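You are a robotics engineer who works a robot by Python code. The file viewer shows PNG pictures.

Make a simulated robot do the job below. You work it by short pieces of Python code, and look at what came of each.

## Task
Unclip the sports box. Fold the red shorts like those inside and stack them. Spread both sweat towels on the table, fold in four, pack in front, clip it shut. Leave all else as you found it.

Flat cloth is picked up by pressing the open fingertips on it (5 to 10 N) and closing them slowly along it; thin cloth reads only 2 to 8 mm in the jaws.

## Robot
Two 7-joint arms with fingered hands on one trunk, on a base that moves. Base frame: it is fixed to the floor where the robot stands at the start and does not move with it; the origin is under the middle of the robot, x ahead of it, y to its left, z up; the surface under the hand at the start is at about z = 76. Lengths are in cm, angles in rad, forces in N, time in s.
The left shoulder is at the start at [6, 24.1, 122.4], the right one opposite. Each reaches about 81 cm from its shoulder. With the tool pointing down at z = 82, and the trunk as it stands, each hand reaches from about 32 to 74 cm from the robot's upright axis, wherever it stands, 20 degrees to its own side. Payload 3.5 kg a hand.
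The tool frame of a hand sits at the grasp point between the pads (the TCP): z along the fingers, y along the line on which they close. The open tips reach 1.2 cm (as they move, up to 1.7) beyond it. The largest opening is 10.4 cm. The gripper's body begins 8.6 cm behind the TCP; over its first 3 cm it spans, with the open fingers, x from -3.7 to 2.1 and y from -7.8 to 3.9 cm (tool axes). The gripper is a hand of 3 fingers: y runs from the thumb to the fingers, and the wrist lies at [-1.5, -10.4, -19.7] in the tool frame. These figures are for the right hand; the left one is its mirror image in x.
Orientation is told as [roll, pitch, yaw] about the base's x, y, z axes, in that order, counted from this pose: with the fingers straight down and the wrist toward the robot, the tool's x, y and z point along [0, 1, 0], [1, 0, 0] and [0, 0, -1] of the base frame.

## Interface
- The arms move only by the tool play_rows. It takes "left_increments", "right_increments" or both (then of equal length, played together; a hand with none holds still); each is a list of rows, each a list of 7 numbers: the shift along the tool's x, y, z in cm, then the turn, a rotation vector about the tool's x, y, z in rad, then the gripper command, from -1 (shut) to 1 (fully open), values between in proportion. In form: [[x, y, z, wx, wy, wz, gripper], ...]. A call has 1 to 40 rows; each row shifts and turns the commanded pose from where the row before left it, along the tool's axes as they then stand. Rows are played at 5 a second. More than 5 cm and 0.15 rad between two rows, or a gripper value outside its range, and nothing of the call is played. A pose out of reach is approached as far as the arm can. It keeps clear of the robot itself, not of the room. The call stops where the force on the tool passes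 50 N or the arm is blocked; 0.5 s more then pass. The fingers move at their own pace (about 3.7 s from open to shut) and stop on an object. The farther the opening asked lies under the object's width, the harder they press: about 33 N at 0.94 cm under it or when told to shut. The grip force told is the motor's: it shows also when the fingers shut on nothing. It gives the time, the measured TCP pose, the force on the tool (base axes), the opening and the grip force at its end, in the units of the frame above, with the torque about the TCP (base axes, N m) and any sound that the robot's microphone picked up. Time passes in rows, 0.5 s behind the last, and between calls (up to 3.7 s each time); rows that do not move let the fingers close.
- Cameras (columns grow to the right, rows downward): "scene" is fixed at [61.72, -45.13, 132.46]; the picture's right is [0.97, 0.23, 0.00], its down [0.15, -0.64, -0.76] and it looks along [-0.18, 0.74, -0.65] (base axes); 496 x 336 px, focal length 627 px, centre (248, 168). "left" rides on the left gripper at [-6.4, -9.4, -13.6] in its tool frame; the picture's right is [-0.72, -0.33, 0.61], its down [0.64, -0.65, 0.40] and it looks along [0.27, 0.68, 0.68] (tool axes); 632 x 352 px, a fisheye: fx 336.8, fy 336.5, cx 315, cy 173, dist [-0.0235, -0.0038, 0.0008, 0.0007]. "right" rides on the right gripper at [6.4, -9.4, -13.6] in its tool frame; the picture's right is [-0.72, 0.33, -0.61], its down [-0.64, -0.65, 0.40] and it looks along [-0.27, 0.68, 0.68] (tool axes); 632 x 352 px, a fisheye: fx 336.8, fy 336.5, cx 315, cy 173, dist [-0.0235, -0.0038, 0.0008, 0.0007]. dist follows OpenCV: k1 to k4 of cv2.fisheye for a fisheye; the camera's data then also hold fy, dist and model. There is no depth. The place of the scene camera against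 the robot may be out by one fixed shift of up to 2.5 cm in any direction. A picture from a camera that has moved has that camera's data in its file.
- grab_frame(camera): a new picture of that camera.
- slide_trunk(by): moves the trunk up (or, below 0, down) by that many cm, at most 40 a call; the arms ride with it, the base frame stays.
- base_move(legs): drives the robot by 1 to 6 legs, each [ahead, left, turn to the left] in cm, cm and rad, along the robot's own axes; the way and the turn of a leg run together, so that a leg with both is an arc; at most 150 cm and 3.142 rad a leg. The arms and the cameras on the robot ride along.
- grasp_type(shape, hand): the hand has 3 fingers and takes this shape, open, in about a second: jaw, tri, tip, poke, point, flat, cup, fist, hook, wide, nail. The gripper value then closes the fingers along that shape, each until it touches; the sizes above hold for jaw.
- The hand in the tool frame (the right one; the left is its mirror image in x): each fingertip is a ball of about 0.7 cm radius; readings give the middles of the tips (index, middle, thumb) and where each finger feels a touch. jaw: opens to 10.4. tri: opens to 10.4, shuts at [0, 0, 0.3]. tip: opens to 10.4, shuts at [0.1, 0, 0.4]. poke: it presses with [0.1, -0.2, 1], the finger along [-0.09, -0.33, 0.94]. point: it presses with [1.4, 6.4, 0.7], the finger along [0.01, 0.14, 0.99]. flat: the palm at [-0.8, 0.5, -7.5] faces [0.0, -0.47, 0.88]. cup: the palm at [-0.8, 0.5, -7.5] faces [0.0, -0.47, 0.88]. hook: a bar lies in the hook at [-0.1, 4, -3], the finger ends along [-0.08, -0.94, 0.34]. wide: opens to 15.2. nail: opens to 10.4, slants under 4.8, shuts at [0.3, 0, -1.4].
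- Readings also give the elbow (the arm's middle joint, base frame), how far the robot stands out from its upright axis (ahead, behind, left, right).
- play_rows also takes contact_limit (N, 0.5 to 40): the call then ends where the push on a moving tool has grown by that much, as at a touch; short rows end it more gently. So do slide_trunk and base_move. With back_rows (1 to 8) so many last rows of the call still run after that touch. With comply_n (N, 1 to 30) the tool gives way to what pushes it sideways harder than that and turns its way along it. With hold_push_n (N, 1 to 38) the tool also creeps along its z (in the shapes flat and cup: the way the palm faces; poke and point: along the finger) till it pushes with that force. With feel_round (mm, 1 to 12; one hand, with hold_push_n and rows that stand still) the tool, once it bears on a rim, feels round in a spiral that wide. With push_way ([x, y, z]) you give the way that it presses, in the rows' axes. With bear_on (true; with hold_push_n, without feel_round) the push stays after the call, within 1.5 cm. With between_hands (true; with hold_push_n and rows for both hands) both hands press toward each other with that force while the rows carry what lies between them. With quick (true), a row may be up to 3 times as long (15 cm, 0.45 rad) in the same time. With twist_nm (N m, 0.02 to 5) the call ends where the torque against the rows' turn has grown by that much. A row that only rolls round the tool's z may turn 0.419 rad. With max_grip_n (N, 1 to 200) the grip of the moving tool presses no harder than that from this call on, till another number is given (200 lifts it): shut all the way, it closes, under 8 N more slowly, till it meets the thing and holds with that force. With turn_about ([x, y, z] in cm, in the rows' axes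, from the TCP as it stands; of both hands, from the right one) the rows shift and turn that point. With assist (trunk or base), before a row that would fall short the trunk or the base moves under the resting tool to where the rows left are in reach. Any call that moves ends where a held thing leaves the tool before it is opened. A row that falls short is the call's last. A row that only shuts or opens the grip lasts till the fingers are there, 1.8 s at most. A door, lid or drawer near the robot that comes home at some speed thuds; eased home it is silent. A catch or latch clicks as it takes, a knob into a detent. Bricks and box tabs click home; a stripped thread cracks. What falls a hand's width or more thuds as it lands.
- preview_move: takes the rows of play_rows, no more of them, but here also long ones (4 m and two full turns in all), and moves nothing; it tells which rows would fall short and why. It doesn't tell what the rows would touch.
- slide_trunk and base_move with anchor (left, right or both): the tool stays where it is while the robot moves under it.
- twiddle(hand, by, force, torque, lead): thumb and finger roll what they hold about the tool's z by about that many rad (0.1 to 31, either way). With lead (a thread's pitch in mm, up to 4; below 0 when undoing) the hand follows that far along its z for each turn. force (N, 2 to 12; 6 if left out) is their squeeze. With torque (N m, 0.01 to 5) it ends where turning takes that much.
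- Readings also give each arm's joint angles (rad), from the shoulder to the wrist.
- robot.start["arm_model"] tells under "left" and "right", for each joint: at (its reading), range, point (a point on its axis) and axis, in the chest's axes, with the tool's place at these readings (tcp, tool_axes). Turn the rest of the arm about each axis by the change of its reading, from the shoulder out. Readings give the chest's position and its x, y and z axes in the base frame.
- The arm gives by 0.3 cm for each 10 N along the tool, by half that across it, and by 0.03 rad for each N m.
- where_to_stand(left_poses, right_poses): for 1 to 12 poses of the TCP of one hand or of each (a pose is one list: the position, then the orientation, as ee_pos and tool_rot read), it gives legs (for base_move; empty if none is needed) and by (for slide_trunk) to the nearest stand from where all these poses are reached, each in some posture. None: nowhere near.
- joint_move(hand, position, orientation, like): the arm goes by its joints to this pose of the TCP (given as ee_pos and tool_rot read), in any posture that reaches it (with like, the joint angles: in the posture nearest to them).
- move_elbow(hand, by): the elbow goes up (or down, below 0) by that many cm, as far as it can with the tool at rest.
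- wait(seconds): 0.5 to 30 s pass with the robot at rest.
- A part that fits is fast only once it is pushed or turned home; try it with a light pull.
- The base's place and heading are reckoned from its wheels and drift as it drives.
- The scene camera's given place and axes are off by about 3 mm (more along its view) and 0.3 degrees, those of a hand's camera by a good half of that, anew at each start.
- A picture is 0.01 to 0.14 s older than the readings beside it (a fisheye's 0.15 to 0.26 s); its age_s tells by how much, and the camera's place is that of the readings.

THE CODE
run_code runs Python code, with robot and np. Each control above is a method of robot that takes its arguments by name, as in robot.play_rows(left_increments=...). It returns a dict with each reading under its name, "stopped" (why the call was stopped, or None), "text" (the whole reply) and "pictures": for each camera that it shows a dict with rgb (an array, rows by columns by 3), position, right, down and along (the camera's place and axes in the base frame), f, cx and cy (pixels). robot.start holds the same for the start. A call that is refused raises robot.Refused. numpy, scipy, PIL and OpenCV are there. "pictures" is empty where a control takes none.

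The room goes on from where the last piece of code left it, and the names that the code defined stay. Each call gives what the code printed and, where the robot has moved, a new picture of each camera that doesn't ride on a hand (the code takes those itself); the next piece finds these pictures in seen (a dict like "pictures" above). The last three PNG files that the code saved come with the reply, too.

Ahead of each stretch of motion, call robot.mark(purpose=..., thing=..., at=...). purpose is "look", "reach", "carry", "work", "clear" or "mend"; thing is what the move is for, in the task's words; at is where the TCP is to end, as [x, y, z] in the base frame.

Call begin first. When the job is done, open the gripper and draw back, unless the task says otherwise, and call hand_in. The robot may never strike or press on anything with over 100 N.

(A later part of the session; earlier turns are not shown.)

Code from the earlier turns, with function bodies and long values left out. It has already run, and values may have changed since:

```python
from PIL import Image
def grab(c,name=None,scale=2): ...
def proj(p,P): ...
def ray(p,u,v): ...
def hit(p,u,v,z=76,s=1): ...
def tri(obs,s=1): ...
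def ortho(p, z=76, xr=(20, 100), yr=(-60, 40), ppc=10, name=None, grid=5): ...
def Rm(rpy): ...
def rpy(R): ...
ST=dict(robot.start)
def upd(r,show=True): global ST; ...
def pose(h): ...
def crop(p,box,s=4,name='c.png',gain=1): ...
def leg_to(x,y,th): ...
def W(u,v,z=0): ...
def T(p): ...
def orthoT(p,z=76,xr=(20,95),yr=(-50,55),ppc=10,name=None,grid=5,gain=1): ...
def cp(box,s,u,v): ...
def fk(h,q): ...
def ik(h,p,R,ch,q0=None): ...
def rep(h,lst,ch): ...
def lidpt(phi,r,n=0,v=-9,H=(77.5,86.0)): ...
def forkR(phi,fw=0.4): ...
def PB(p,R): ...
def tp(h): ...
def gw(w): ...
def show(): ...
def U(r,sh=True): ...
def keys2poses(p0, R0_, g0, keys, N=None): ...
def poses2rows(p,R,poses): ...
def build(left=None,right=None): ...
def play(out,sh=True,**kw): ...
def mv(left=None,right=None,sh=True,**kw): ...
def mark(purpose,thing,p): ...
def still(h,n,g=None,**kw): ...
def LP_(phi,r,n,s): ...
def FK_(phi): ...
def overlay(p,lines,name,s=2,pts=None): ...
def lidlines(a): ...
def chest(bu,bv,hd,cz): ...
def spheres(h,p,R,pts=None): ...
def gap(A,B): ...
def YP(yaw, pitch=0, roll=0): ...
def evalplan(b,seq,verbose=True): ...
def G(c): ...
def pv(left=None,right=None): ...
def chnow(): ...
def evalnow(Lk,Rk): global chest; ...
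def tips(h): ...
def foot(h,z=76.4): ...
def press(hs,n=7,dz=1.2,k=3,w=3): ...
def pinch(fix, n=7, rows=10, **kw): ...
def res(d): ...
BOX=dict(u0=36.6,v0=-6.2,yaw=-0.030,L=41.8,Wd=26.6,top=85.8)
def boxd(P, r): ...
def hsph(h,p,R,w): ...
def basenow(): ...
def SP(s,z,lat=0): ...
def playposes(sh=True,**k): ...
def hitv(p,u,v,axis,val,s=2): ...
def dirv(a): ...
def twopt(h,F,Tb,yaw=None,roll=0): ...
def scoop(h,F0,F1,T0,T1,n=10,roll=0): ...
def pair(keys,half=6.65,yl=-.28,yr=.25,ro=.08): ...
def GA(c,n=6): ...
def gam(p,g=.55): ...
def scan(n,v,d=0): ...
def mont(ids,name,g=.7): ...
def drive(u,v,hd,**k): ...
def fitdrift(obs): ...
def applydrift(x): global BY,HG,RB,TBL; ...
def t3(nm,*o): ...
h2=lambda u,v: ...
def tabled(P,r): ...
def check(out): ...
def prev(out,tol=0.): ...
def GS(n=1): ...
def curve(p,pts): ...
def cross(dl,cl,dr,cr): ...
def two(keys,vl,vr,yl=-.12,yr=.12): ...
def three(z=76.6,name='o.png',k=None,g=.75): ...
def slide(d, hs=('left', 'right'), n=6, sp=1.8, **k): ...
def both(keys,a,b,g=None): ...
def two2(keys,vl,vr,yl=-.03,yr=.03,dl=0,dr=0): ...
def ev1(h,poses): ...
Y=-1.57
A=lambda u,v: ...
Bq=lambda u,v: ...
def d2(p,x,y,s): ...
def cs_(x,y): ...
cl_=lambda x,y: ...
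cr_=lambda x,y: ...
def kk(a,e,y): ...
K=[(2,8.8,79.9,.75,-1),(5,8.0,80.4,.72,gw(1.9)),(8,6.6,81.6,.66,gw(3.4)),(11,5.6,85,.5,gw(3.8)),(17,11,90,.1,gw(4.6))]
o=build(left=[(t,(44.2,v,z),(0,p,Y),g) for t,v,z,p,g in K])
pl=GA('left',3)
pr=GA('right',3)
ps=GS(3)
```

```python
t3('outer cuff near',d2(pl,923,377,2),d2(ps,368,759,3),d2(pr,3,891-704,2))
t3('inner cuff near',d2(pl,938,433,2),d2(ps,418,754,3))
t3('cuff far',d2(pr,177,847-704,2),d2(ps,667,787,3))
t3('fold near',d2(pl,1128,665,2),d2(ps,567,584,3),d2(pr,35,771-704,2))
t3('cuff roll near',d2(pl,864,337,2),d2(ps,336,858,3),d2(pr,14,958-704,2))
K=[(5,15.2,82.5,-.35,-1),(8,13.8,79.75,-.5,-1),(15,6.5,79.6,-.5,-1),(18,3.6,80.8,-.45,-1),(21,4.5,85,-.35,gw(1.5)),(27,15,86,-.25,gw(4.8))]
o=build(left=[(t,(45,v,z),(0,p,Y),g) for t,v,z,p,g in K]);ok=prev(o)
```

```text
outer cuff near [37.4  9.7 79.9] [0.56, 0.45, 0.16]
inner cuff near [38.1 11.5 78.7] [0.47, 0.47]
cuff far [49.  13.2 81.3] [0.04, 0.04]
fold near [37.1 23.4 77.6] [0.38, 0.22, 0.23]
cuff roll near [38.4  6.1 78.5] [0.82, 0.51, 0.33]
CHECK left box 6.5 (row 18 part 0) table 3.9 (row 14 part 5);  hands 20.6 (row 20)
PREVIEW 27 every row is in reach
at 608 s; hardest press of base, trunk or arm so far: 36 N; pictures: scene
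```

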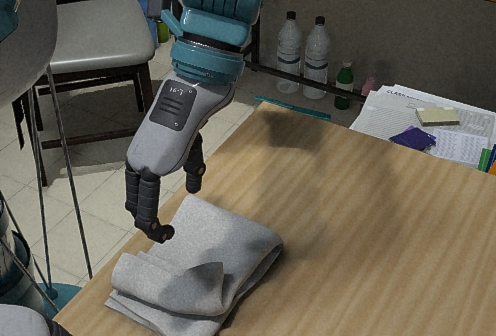

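```python
mark('mend','white sweat towel',(45.3,3.6,80.8))
K=[(5,16.3,82.5,-.35,-1),(8,14.8,79.75,-.5,-1),(15,6.5,79.6,-.5,-1),(18,3.6,80.8,-.45,-1),(21,4.2,85,-.35,gw(1.5)),(27,15,87,-.25,gw(4.8))]
o=build(left=[(t,(45.3,v,z),(0,p,Y),g) for t,v,z,p,g in K])
if prev(o): r=play(o)
pl=GA('left',3);pr=GA('right',3);ps=GS(3)
Image.fromarray(np.vstack([gam(pl,1)['rgb'],gam(pr,1)['rgb']])).resize((1264,1408),Image.LANCZOS).save('h.png')
Image.fromarray(ps['rgb']).resize((1488,1008),Image.LANCZOS).save('s.png')
three(77.5,'o.png',k=dict(xr=(32,58),yr=(-4,30),ppc=18),g=1.1)
```

```text
CHECK left box 6.4 (row 19 part 0) table 3.9 (row 14 part 5);  hands 20.2 (row 20)
PREVIEW 27 every row is in reach
t 613.8 stopped: None
  left [45.26 15.08 86.98] [-0.   -0.25 -1.56] F [ 1.  -0.   0.3] w 4.74 gf 0.1
  right [ 55.03 -16.12  99.97] [ 0.   -0.15  0.74] F [ 0.3 -0.3 -0.4] w 4.03 gf 0.1
  | left joints allow a turn about the tool's z of: [2.618, -2.443]
  | hardest press of base, trunk or arm so far: 36 N
  | stops so far: 1
at 614 s; hardest press of base, trunk or arm so far: 36 N; pictures: scene, h.png, s.png, o.png
```

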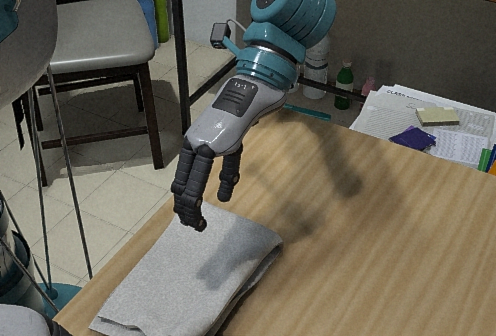

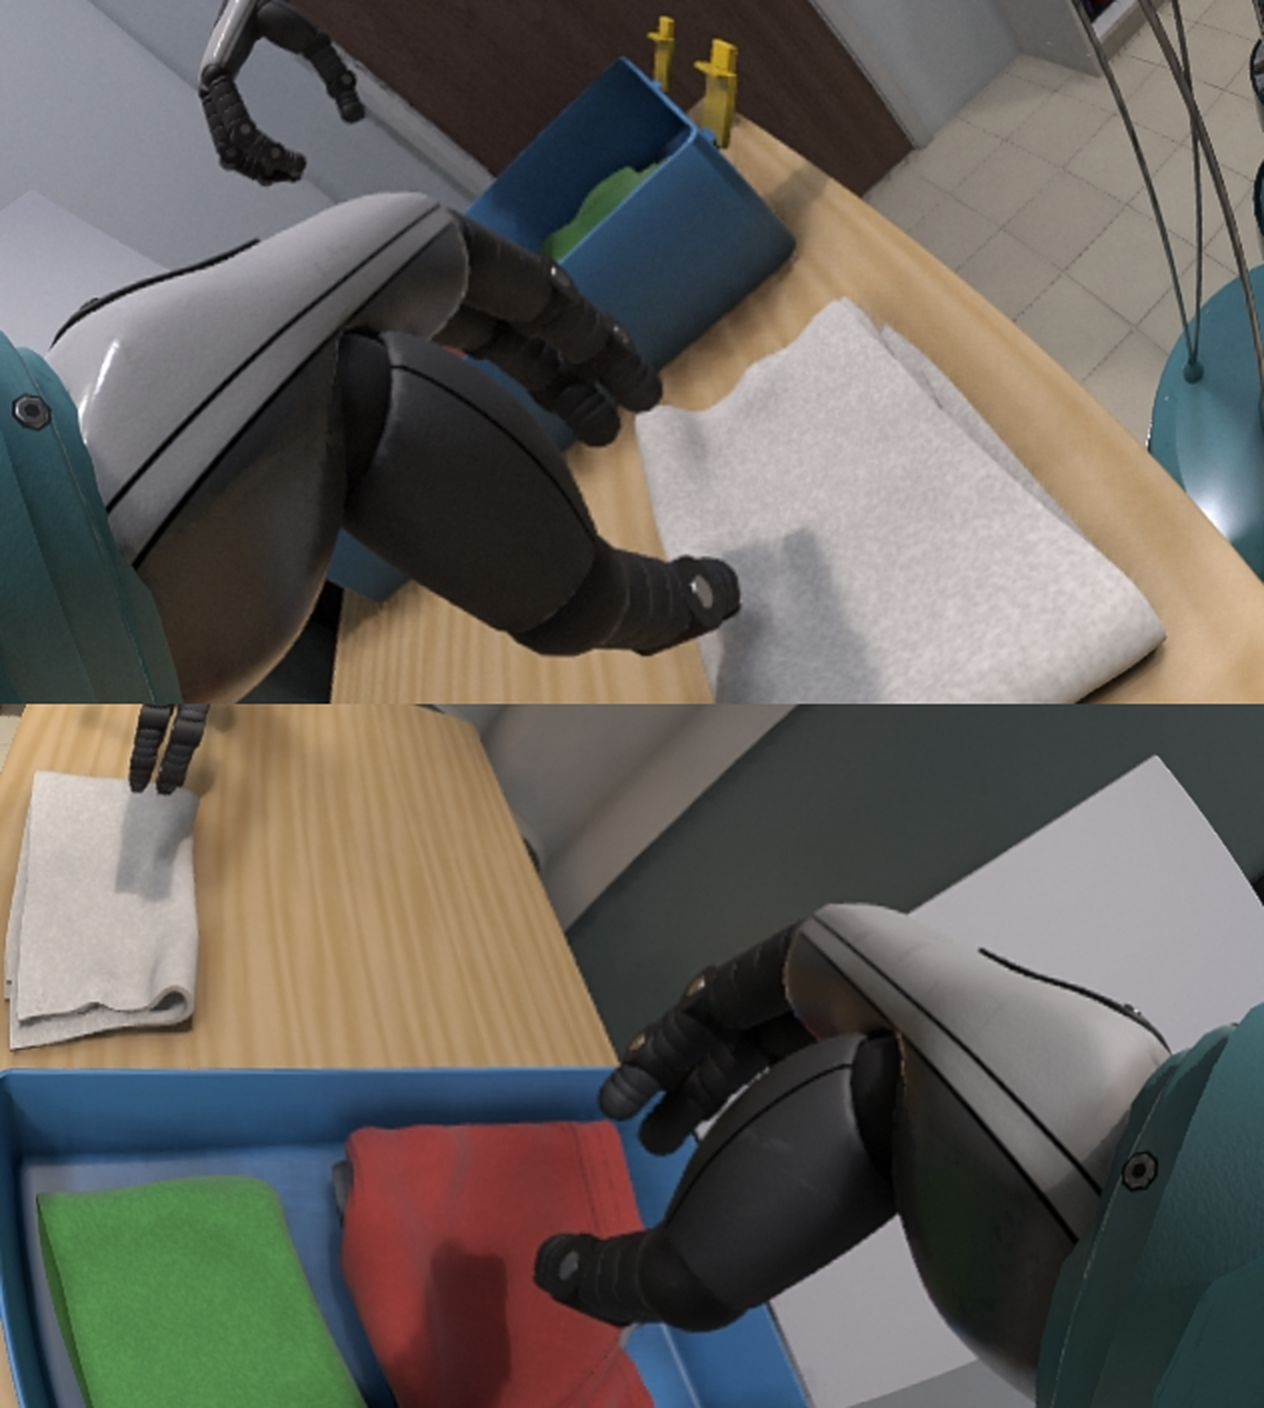

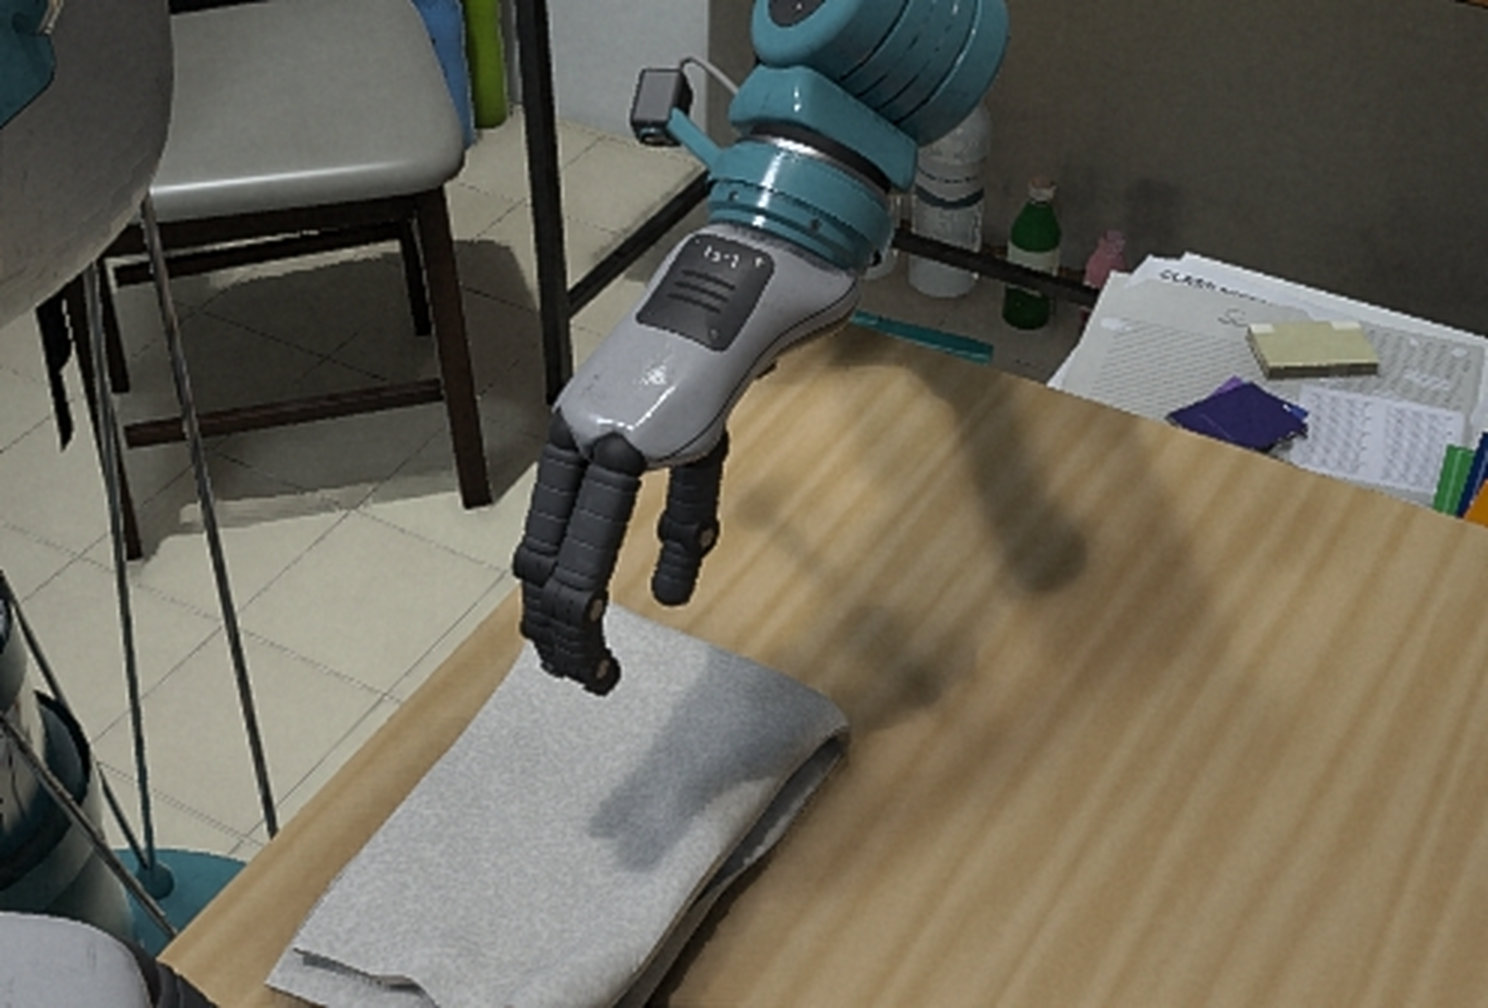

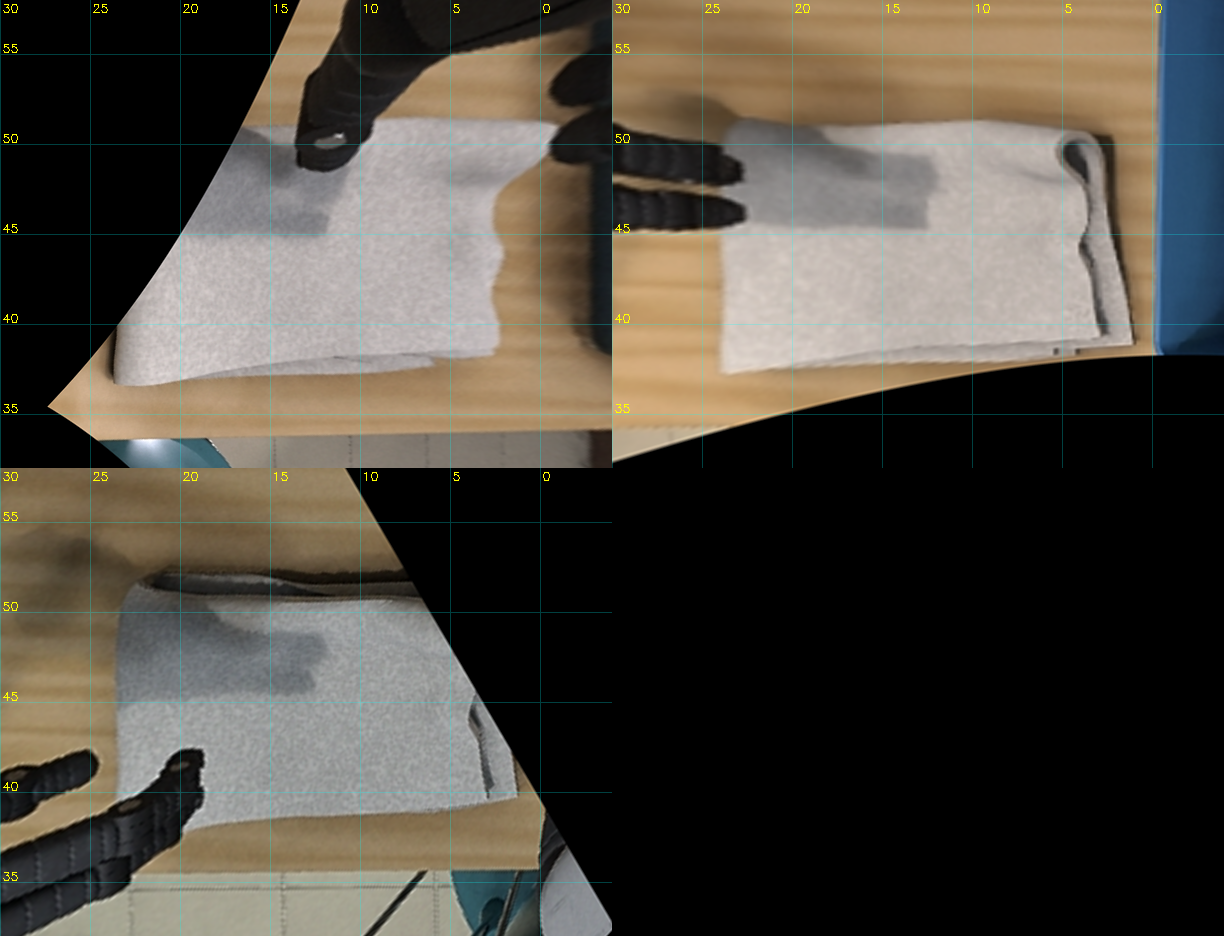

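```python
r=U(robot.wait(seconds=1.5),False)
F0=np.array([44.2,18.9,78.15]);T0=np.array([44.2,25.0,76.88])
p0,R0_,w0=twopt('left',F0,T0)
mark('reach','white sweat towel',p0)
o=build(left=[(4,p0+[0,0,4],R0_,gw(w0)),(7,p0+[0,0,.05],R0_,gw(w0))])
if prev(o): r=play(o)
print(tips('left').round(2))
pl=GA('left',3);ps=GS(3)
Image.fromarray(gam(pl,1.1)['rgb']).resize((1264,704),Image.LANCZOS).save('h.png')
```

```text
| left_mean force: [0.84, -0.28, 0.45]
  | right_mean force: [0.47, -0.28, -0.26]
  | hardest press of base, trunk or arm so far: 36 N
  | stops so far: 1
CHECK left box 18.3 (row 0 part 0) table 2.7 (row 6 part 5);  hands 30.5 (row 0)
PREVIEW 7 every row is in reach
t 617.1 stopped: None
  left [44.25 21.98 77.95] [ 0.   -0.21 -1.57] F [-0.1 -0.3  2.1] w 4.74 gf 0.1
  right [ 55.01 -16.09  99.99] [ 0.   -0.15  0.74] F [ 0.9  0.5 -0.6] w 4.03 gf 0.0
  | left joints allow a turn about the tool's z of: [2.269, -0.524]
  | hardest press of base, trunk or arm so far: 36 N
  | stops so far: 1
[[43.63 18.85 78.28]
 [45.35 18.87 78.22]
 [44.22 25.12 77.05]]
at 617 s; hardest press of base, trunk or arm so far: 36 N; pictures: scene, h.png
```

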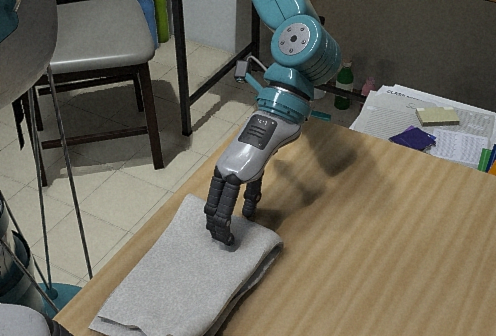

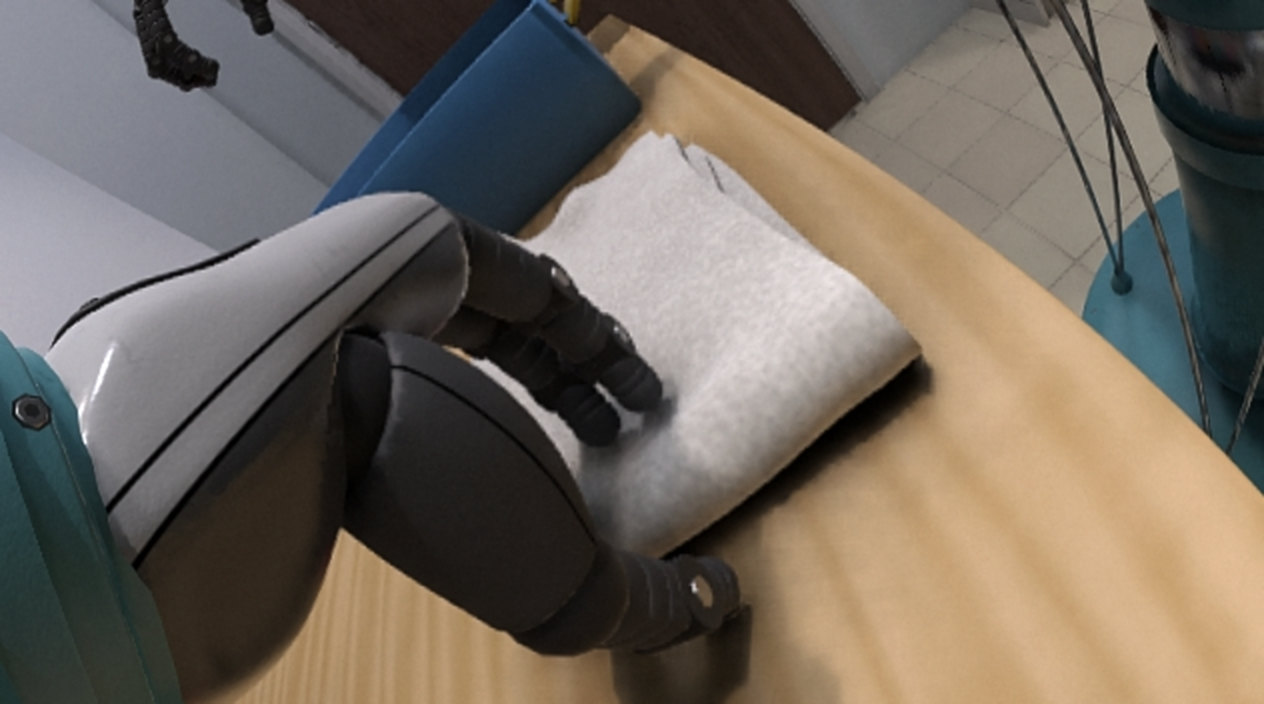

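```python
F0=np.array([44.2,18.9,78.1]);T0=np.array([44.2,25.0,76.85])
F1=np.array([44.2,19.2,77.95]);T1=np.array([44.2,21.7,76.85])
r=playposes(left=scoop('left',F0,F1,T0,T1,n=8),max_grip_n=15)
if ST['left_gripper_width']>1.1:
    mark('carry','white sweat towel',(47,-10.6,82))
    o=build(left=[(4,(44.2,20.6,84),(0,-.33,Y),-1),(10,(45.3,18.5,98),(0,-.15,-1.5),-1),(16,(47.8,17.5,108.5),(0,-.08,-1.15),-1)])
    if prev(o): r=play(o)
pl=GA('left',1);pr=GA('right',1);ps=GS(1)
Image.fromarray(np.vstack([gam(pl,1)['rgb'],gam(pr,1)['rgb']])).resize((1264,1408),Image.LANCZOS).save('h.png')
Image.fromarray(ps['rgb']).resize((1488,1008),Image.LANCZOS).save('s.png')
```

```text
CHECK left box 22.5 (row 0 part 3) table 2.0 (row 7 part 5);  hands 37.0 (row 2)
t 620.2 stopped: None
  left [44.16 20.54 77.8 ] [ 0.   -0.42 -1.57] F [ 1.3 -1.6  3.2] w 1.66 gf 15.4
  right [ 55.01 -16.11  99.98] [ 0.   -0.15  0.74] F [ 0.7  0.4 -0.8] w 4.03 gf 0.1
  | left_mean force: [-0.32, -0.86, 3.48]
  | right_mean force: [0.77, 0.03, -0.57]
  | left joints allow a turn about the tool's z of: [2.094, -0.698]
  | hardest press of base, trunk or arm so far: 36 N
  | stops so far: 1
CHECK left box 23.2 (row 6 part 0) table 3.7 (row 0 part 5);  hands 29.5 (row 15)
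PREVIEW 16 every row is in reach
t 623.8 stopped: None
  left [ 47.93  17.34 108.33] [-0.   -0.08 -1.15] F [-0.4 -0.2 -0.7] w 1.0 gf 15.4
  right [ 55.02 -16.12  99.98] [ 0.   -0.15  0.74] F [ 0.9 -0.1 -0.7] w 4.03 gf 0.0
  | left joints allow a turn about the tool's z of: [2.967, -2.793]
  | hardest press of base, trunk or arm so far: 36 N
  | stops so far: 1
at 625 s; hardest press of base, trunk or arm so far: 36 N; pictures: scene, h.png, s.png
```

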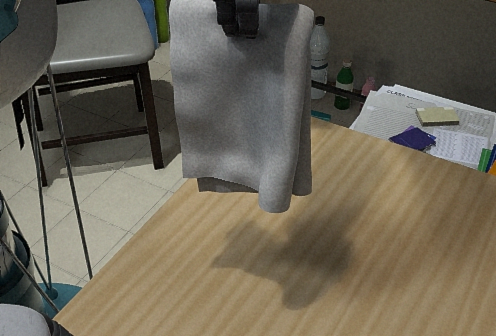

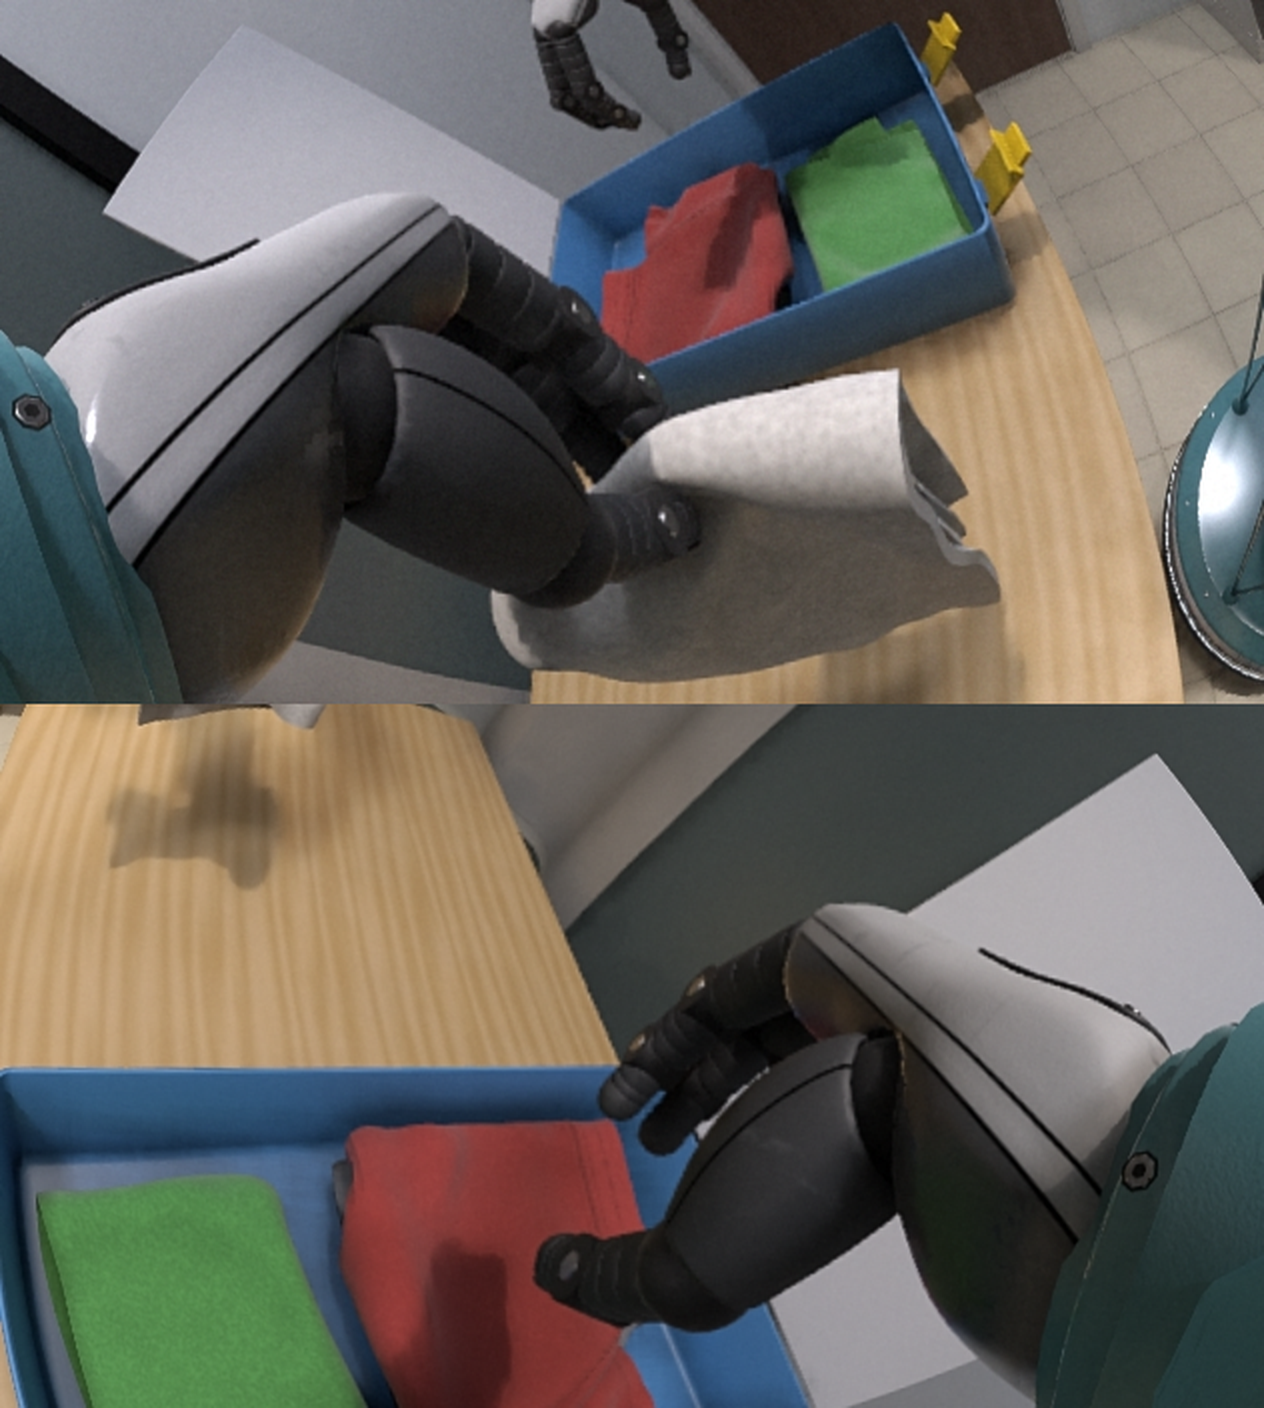

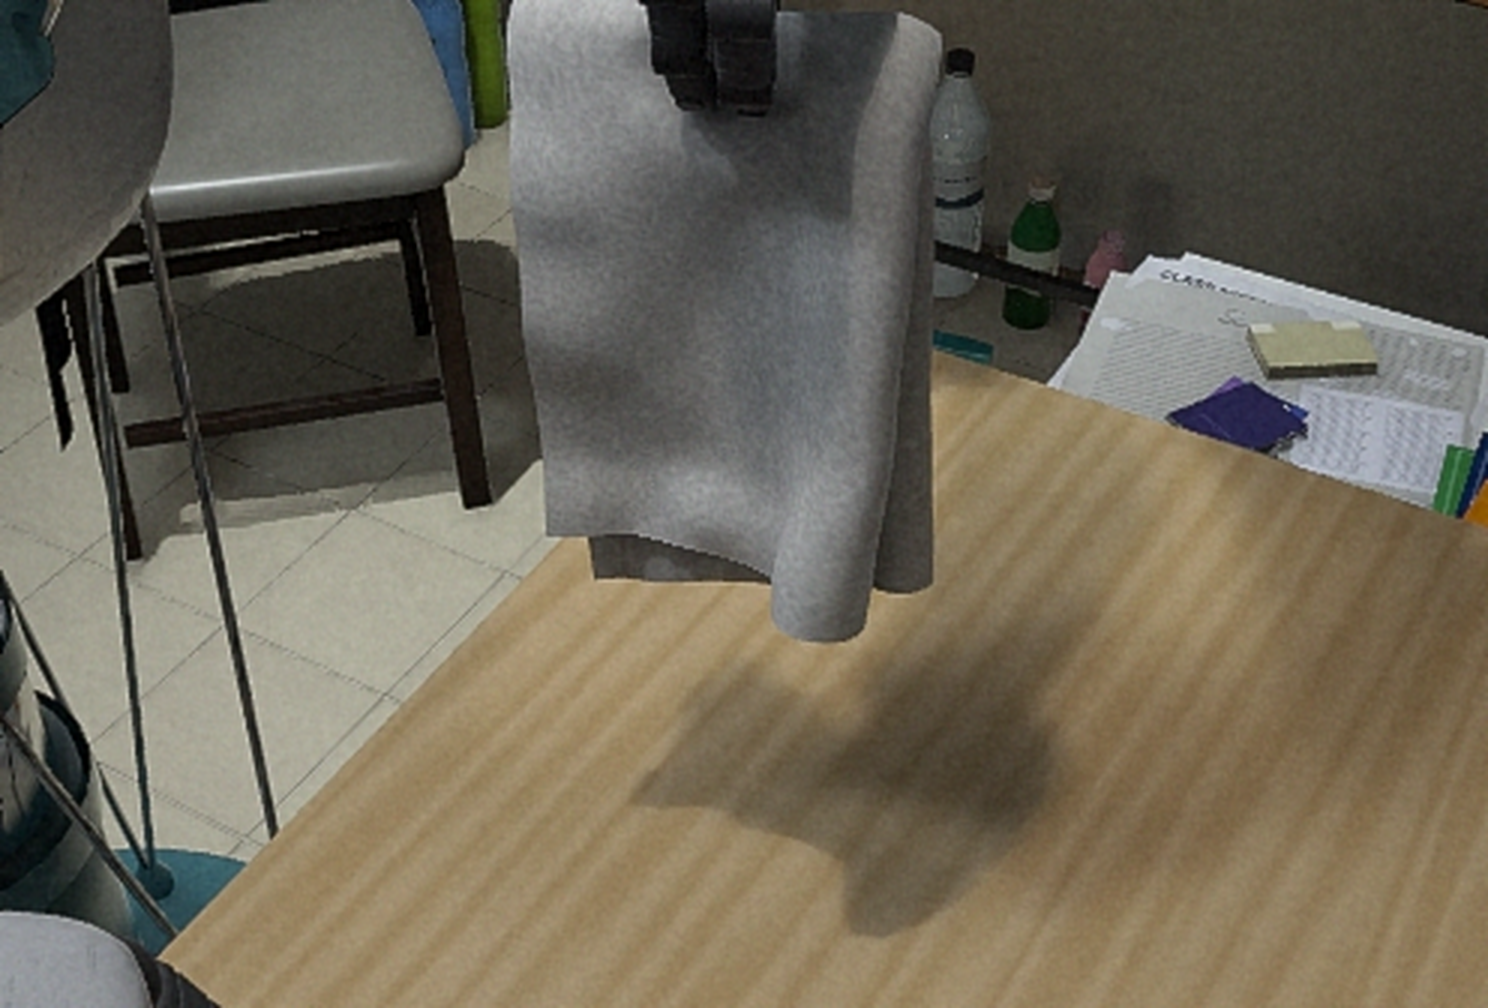

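```python
t3('front near',d2(ps,547,535,3),d2(pl,967,494,2))
t3('2nd near',d2(ps,594,578,3),d2(pr,139,726-704,2))
t3('curl',d2(ps,825,642,3),d2(pr,308,729-704,2))
t3('back near',d2(pl,997,600,2),d2(ps,650,581,3))
r=drive(3,-2,-.42)
print(tp('left')[0],rpy(tp('left')[1]),tp('right')[0],rpy(tp('right')[1]))
pl=GA('left',1);pr=GA('right',3)
Image.fromarray(np.vstack([gam(pl,.8)['rgb'],gam(pr,.8)['rgb']])).resize((1264,1408),Image.LANCZOS).save('h.png')
k=dict(xr=(28,88),yr=(-42,3),ppc=14)
Image.fromarray(np.hstack([orthoT(gam(pl,.75),85.8,**k),orthoT(gam(pr,.75),85.8,**k)])).save('o.png')
k=dict(xr=(33,63),yr=(-35,-2),ppc=20)
Image.fromarray(np.hstack([orthoT(gam(pl,.75),78.8,**k),orthoT(gam(pr,.75),78.8,**k)])).save('s.png')
```

```text
front near [43.5 13.8 90.6] [0.46, 0.46]
2nd near [44.6 15.7 87.9] [0.23, 0.23]
curl [54.6 14.3 90.8] [0.16, 0.16]
back near [44.1 18.4 84.9] [0.86, 0.86]
t 629.0 stopped: None
  left [ 46.79 -13.66 108.3 ] [-0.   -0.08 -1.58] F [-0.5 -0.5 -0.3] w 1.0 gf 14.7
  right [ 39.5  -47.09  99.96] [ 0.   -0.15  0.31] F [ 0.8 -0.5 -0.2] w 4.03 gf 0.1
  | hardest press of base, trunk or arm so far: 36 N
  | stops so far: 1
base [ 2.81 -2.03 -0.42]
[ 46.79081271 -13.65636649 108.3       ] [-0.004 -0.078 -1.578] [ 39.49649613 -47.08946903  99.96      ] [ 0.005 -0.152  0.314]
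at 631 s; hardest press of base, trunk or arm so far: 36 N; pictures: scene, h.png, o.png, s.png
```

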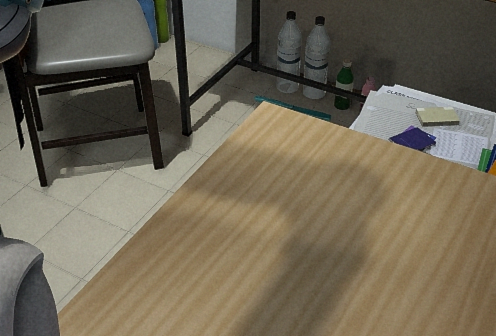

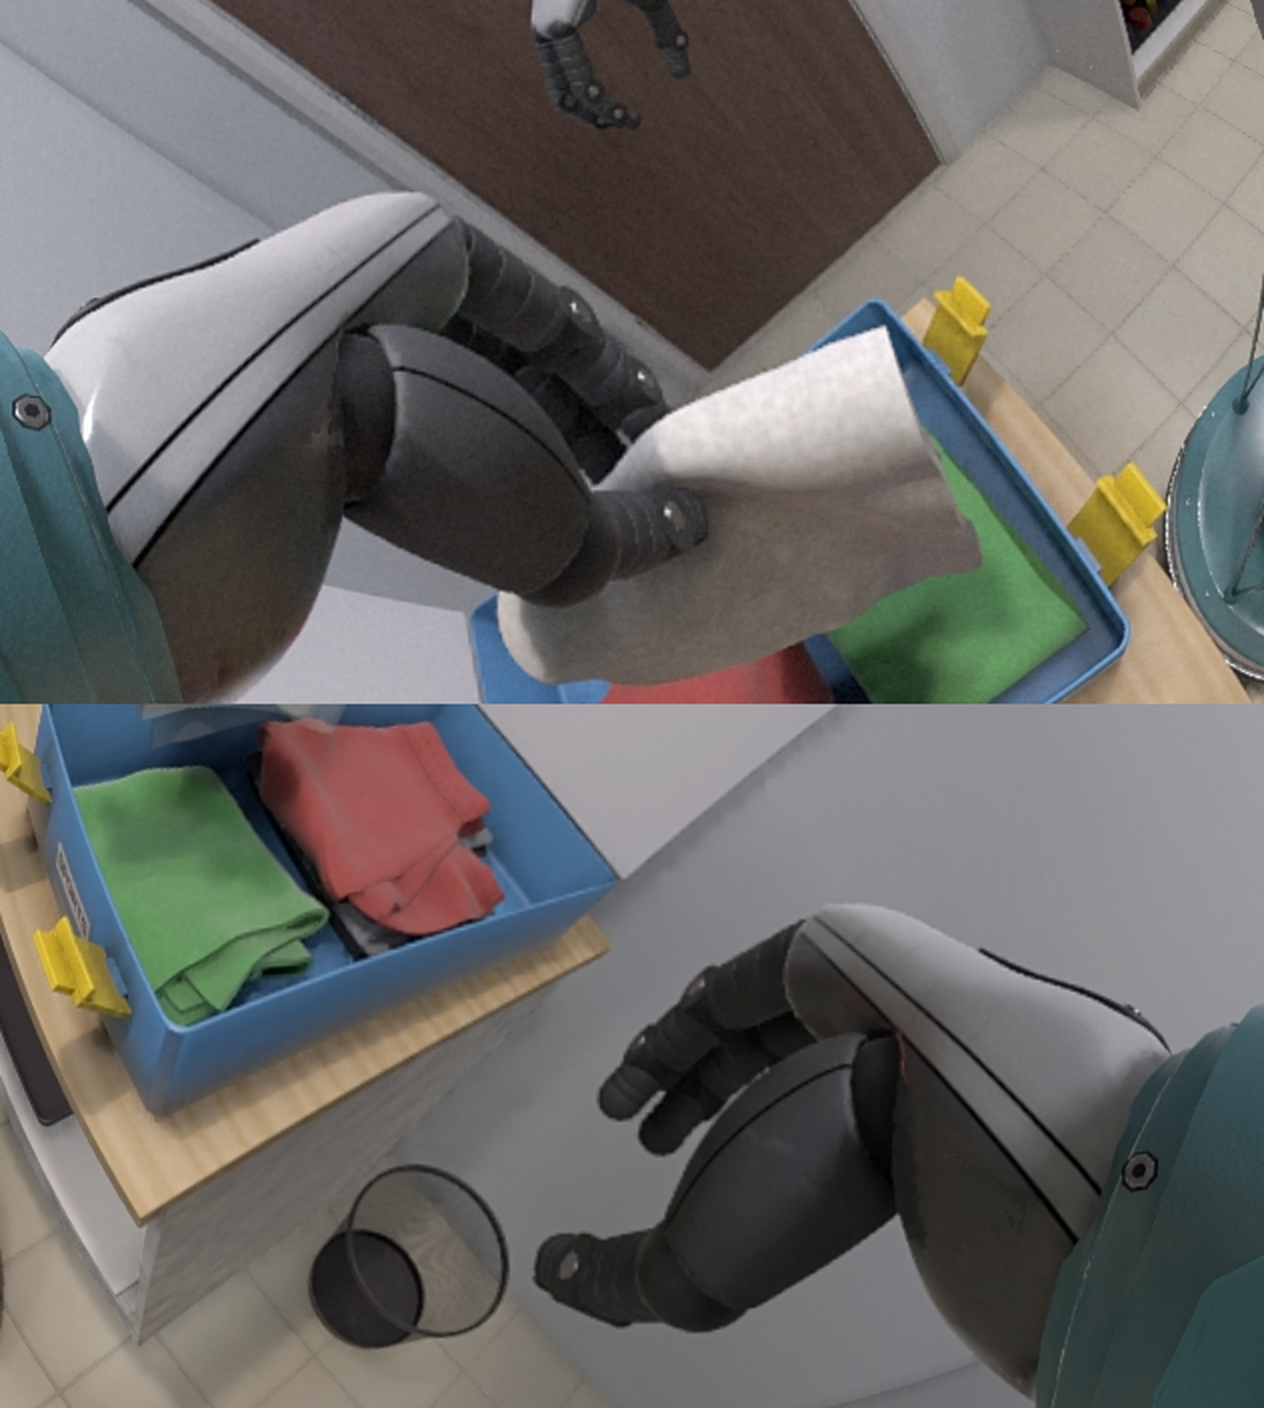

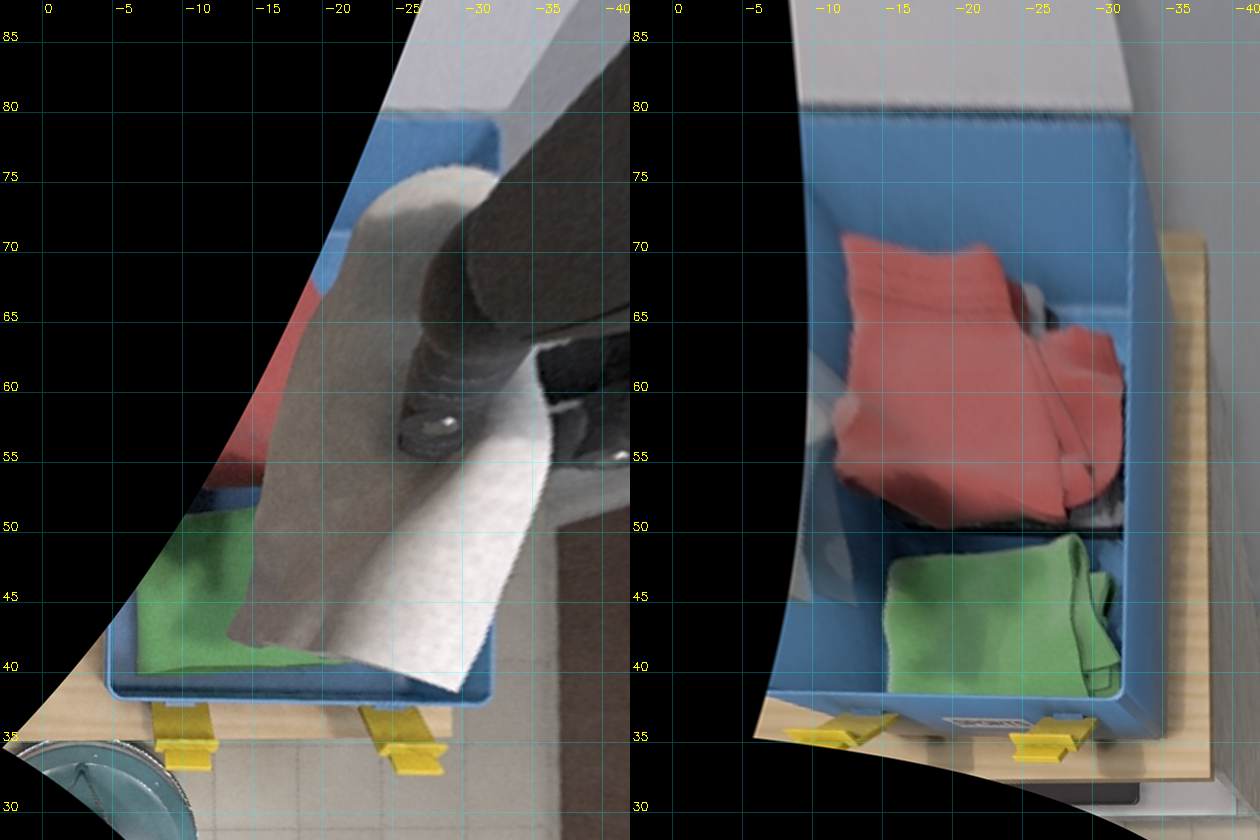

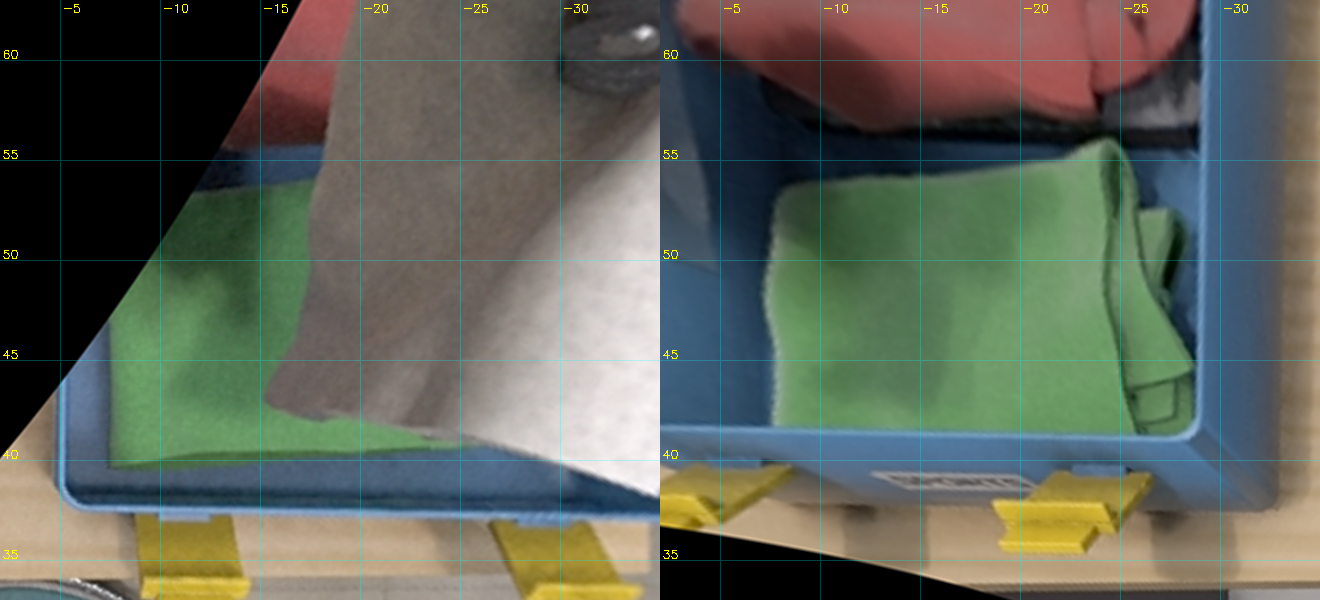

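```python
BOX.update(u0=38.0,v0=-4.8,yaw=-0.012,Wd=27.1)
o=build(left=[(6,(46.4,-22.5,107),(0,-.08,Y),-1),(10,(46.4,-25.0,102.6),(0,-.08,Y),-1),(14,(46.4,-29.0,100.5),(0,-.08,Y),-1)])
if prev(o): r=play(o)
pl=GA('left',1);pr=GA('right',1)
Image.fromarray(np.vstack([gam(pl,.8)['rgb'],gam(pr,.8)['rgb']])).resize((1264,1408),Image.LANCZOS).save('h.png')
```

```text
CHECK left box 13.8 (row 13 part 0) table 26.0 (row 13 part 5);  hands 13.5 (row 13)
PREVIEW 14 every row is in reach
t 635.3 stopped: None
  left [ 46.41 -28.98 100.5 ] [ 0.   -0.08 -1.57] F [-0.   0.1  0.1] w 1.0 gf 15.1
  right [ 39.49 -47.09  99.98] [ 0.   -0.15  0.31] F [ 0.7 -0.3 -0.5] w 4.03 gf 0.1
  | left joints allow a turn about the tool's z of: [1.222, -2.443]
  | hardest press of base, trunk or arm so far: 36 N
  | stops so far: 1
at 636 s; hardest press of base, trunk or arm so far: 36 N; pictures: scene, h.png
```

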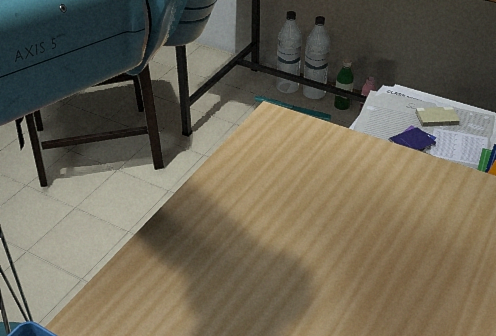

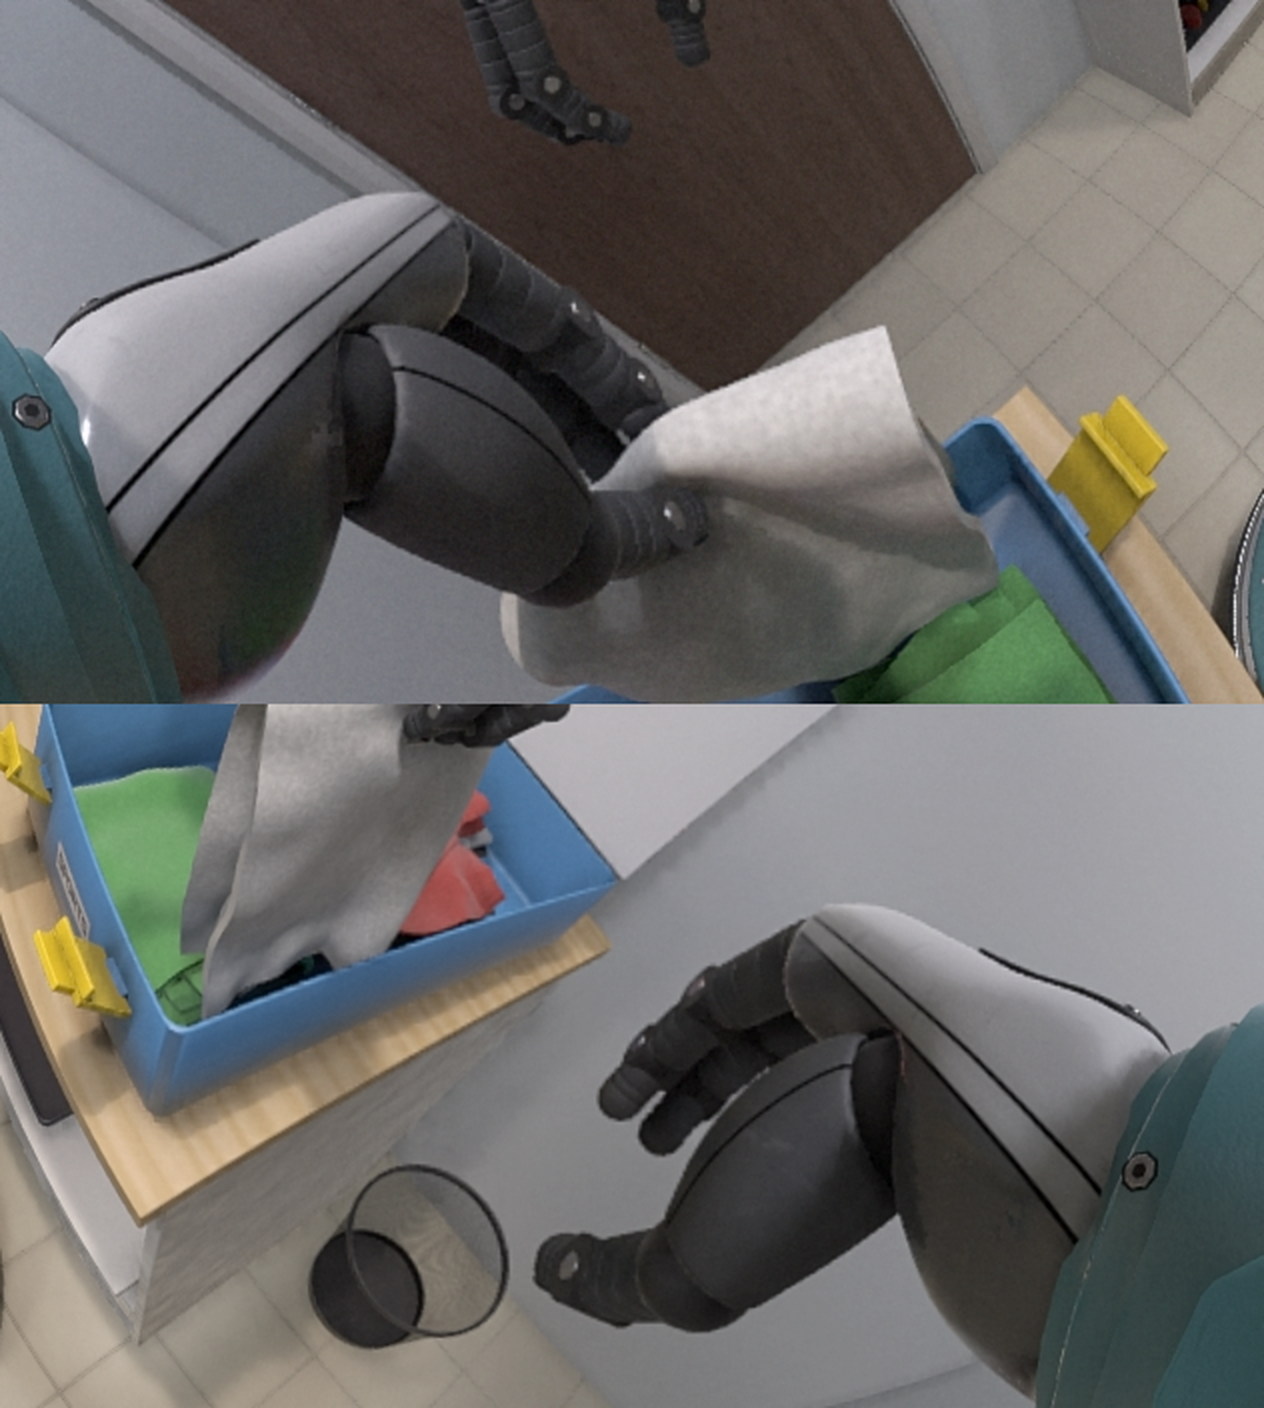

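```python
X,e=tri([d2(pl,997,583,2),d2(pr,181,951-704,2)]);X=T(X);print(X.round(1),e)
Lb=float(np.clip(100.5-X[2],17,21));zt=79.0+Lb;print(Lb,zt)
d=zt-97.0
o=build(left=[(3,(46.4,-28.9,zt),(0,-.1,Y),-1),(6,(46.4,-25.6,95.2+d),(0,-.15,Y),-1),(10,(46.4,-20.8,92.2+d*.9),(0,-.15,Y),-1),(14,(46.4,-15.8,88.2+d*.7),(0,-.05,Y),-1),(18,(46.4,-12.3,84.5+d*.3),(0,.12,Y),-1),(21,(46.4,-10.9,82.3),(0,.2,Y),-1)])
if prev(o): r=play(o)
pl=GA('left',3);pr=GA('right',3)
Image.fromarray(np.vstack([gam(pl,.85)['rgb'],gam(pr,.85)['rgb']])).resize((1264,1408),Image.LANCZOS).save('h.png')
Image.fromarray(gam(pr,.85)['rgb'][0:180,10:220]).resize((1260,1080),Image.BICUBIC).save('s.png')
```

```text
[ 41.9 -26.3  82.7] [0.21, 0.21]
17.77000000000001 96.77000000000001
CHECK left box 3.0 (row 20 part 8) table 7.6 (row 20 part 3);  hands 13.3 (row 1)
PREVIEW 21 every row is in reach
t 641.8 stopped: None
  left [ 46.41 -10.84  82.36] [ 0.    0.21 -1.57] F [-0.   0.1  0.3] w 1.0 gf 14.5
  right [ 39.5  -47.1   99.97] [ 0.   -0.15  0.31] F [ 0.8 -0.2 -0.3] w 4.03 gf 0.0
  | left joints allow a turn about the tool's z of: [1.745, -3.491]
  | hardest press of base, trunk or arm so far: 36 N
  | stops so far: 1
at 642 s; hardest press of base, trunk or arm so far: 36 N; pictures: scene, h.png, s.png
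```

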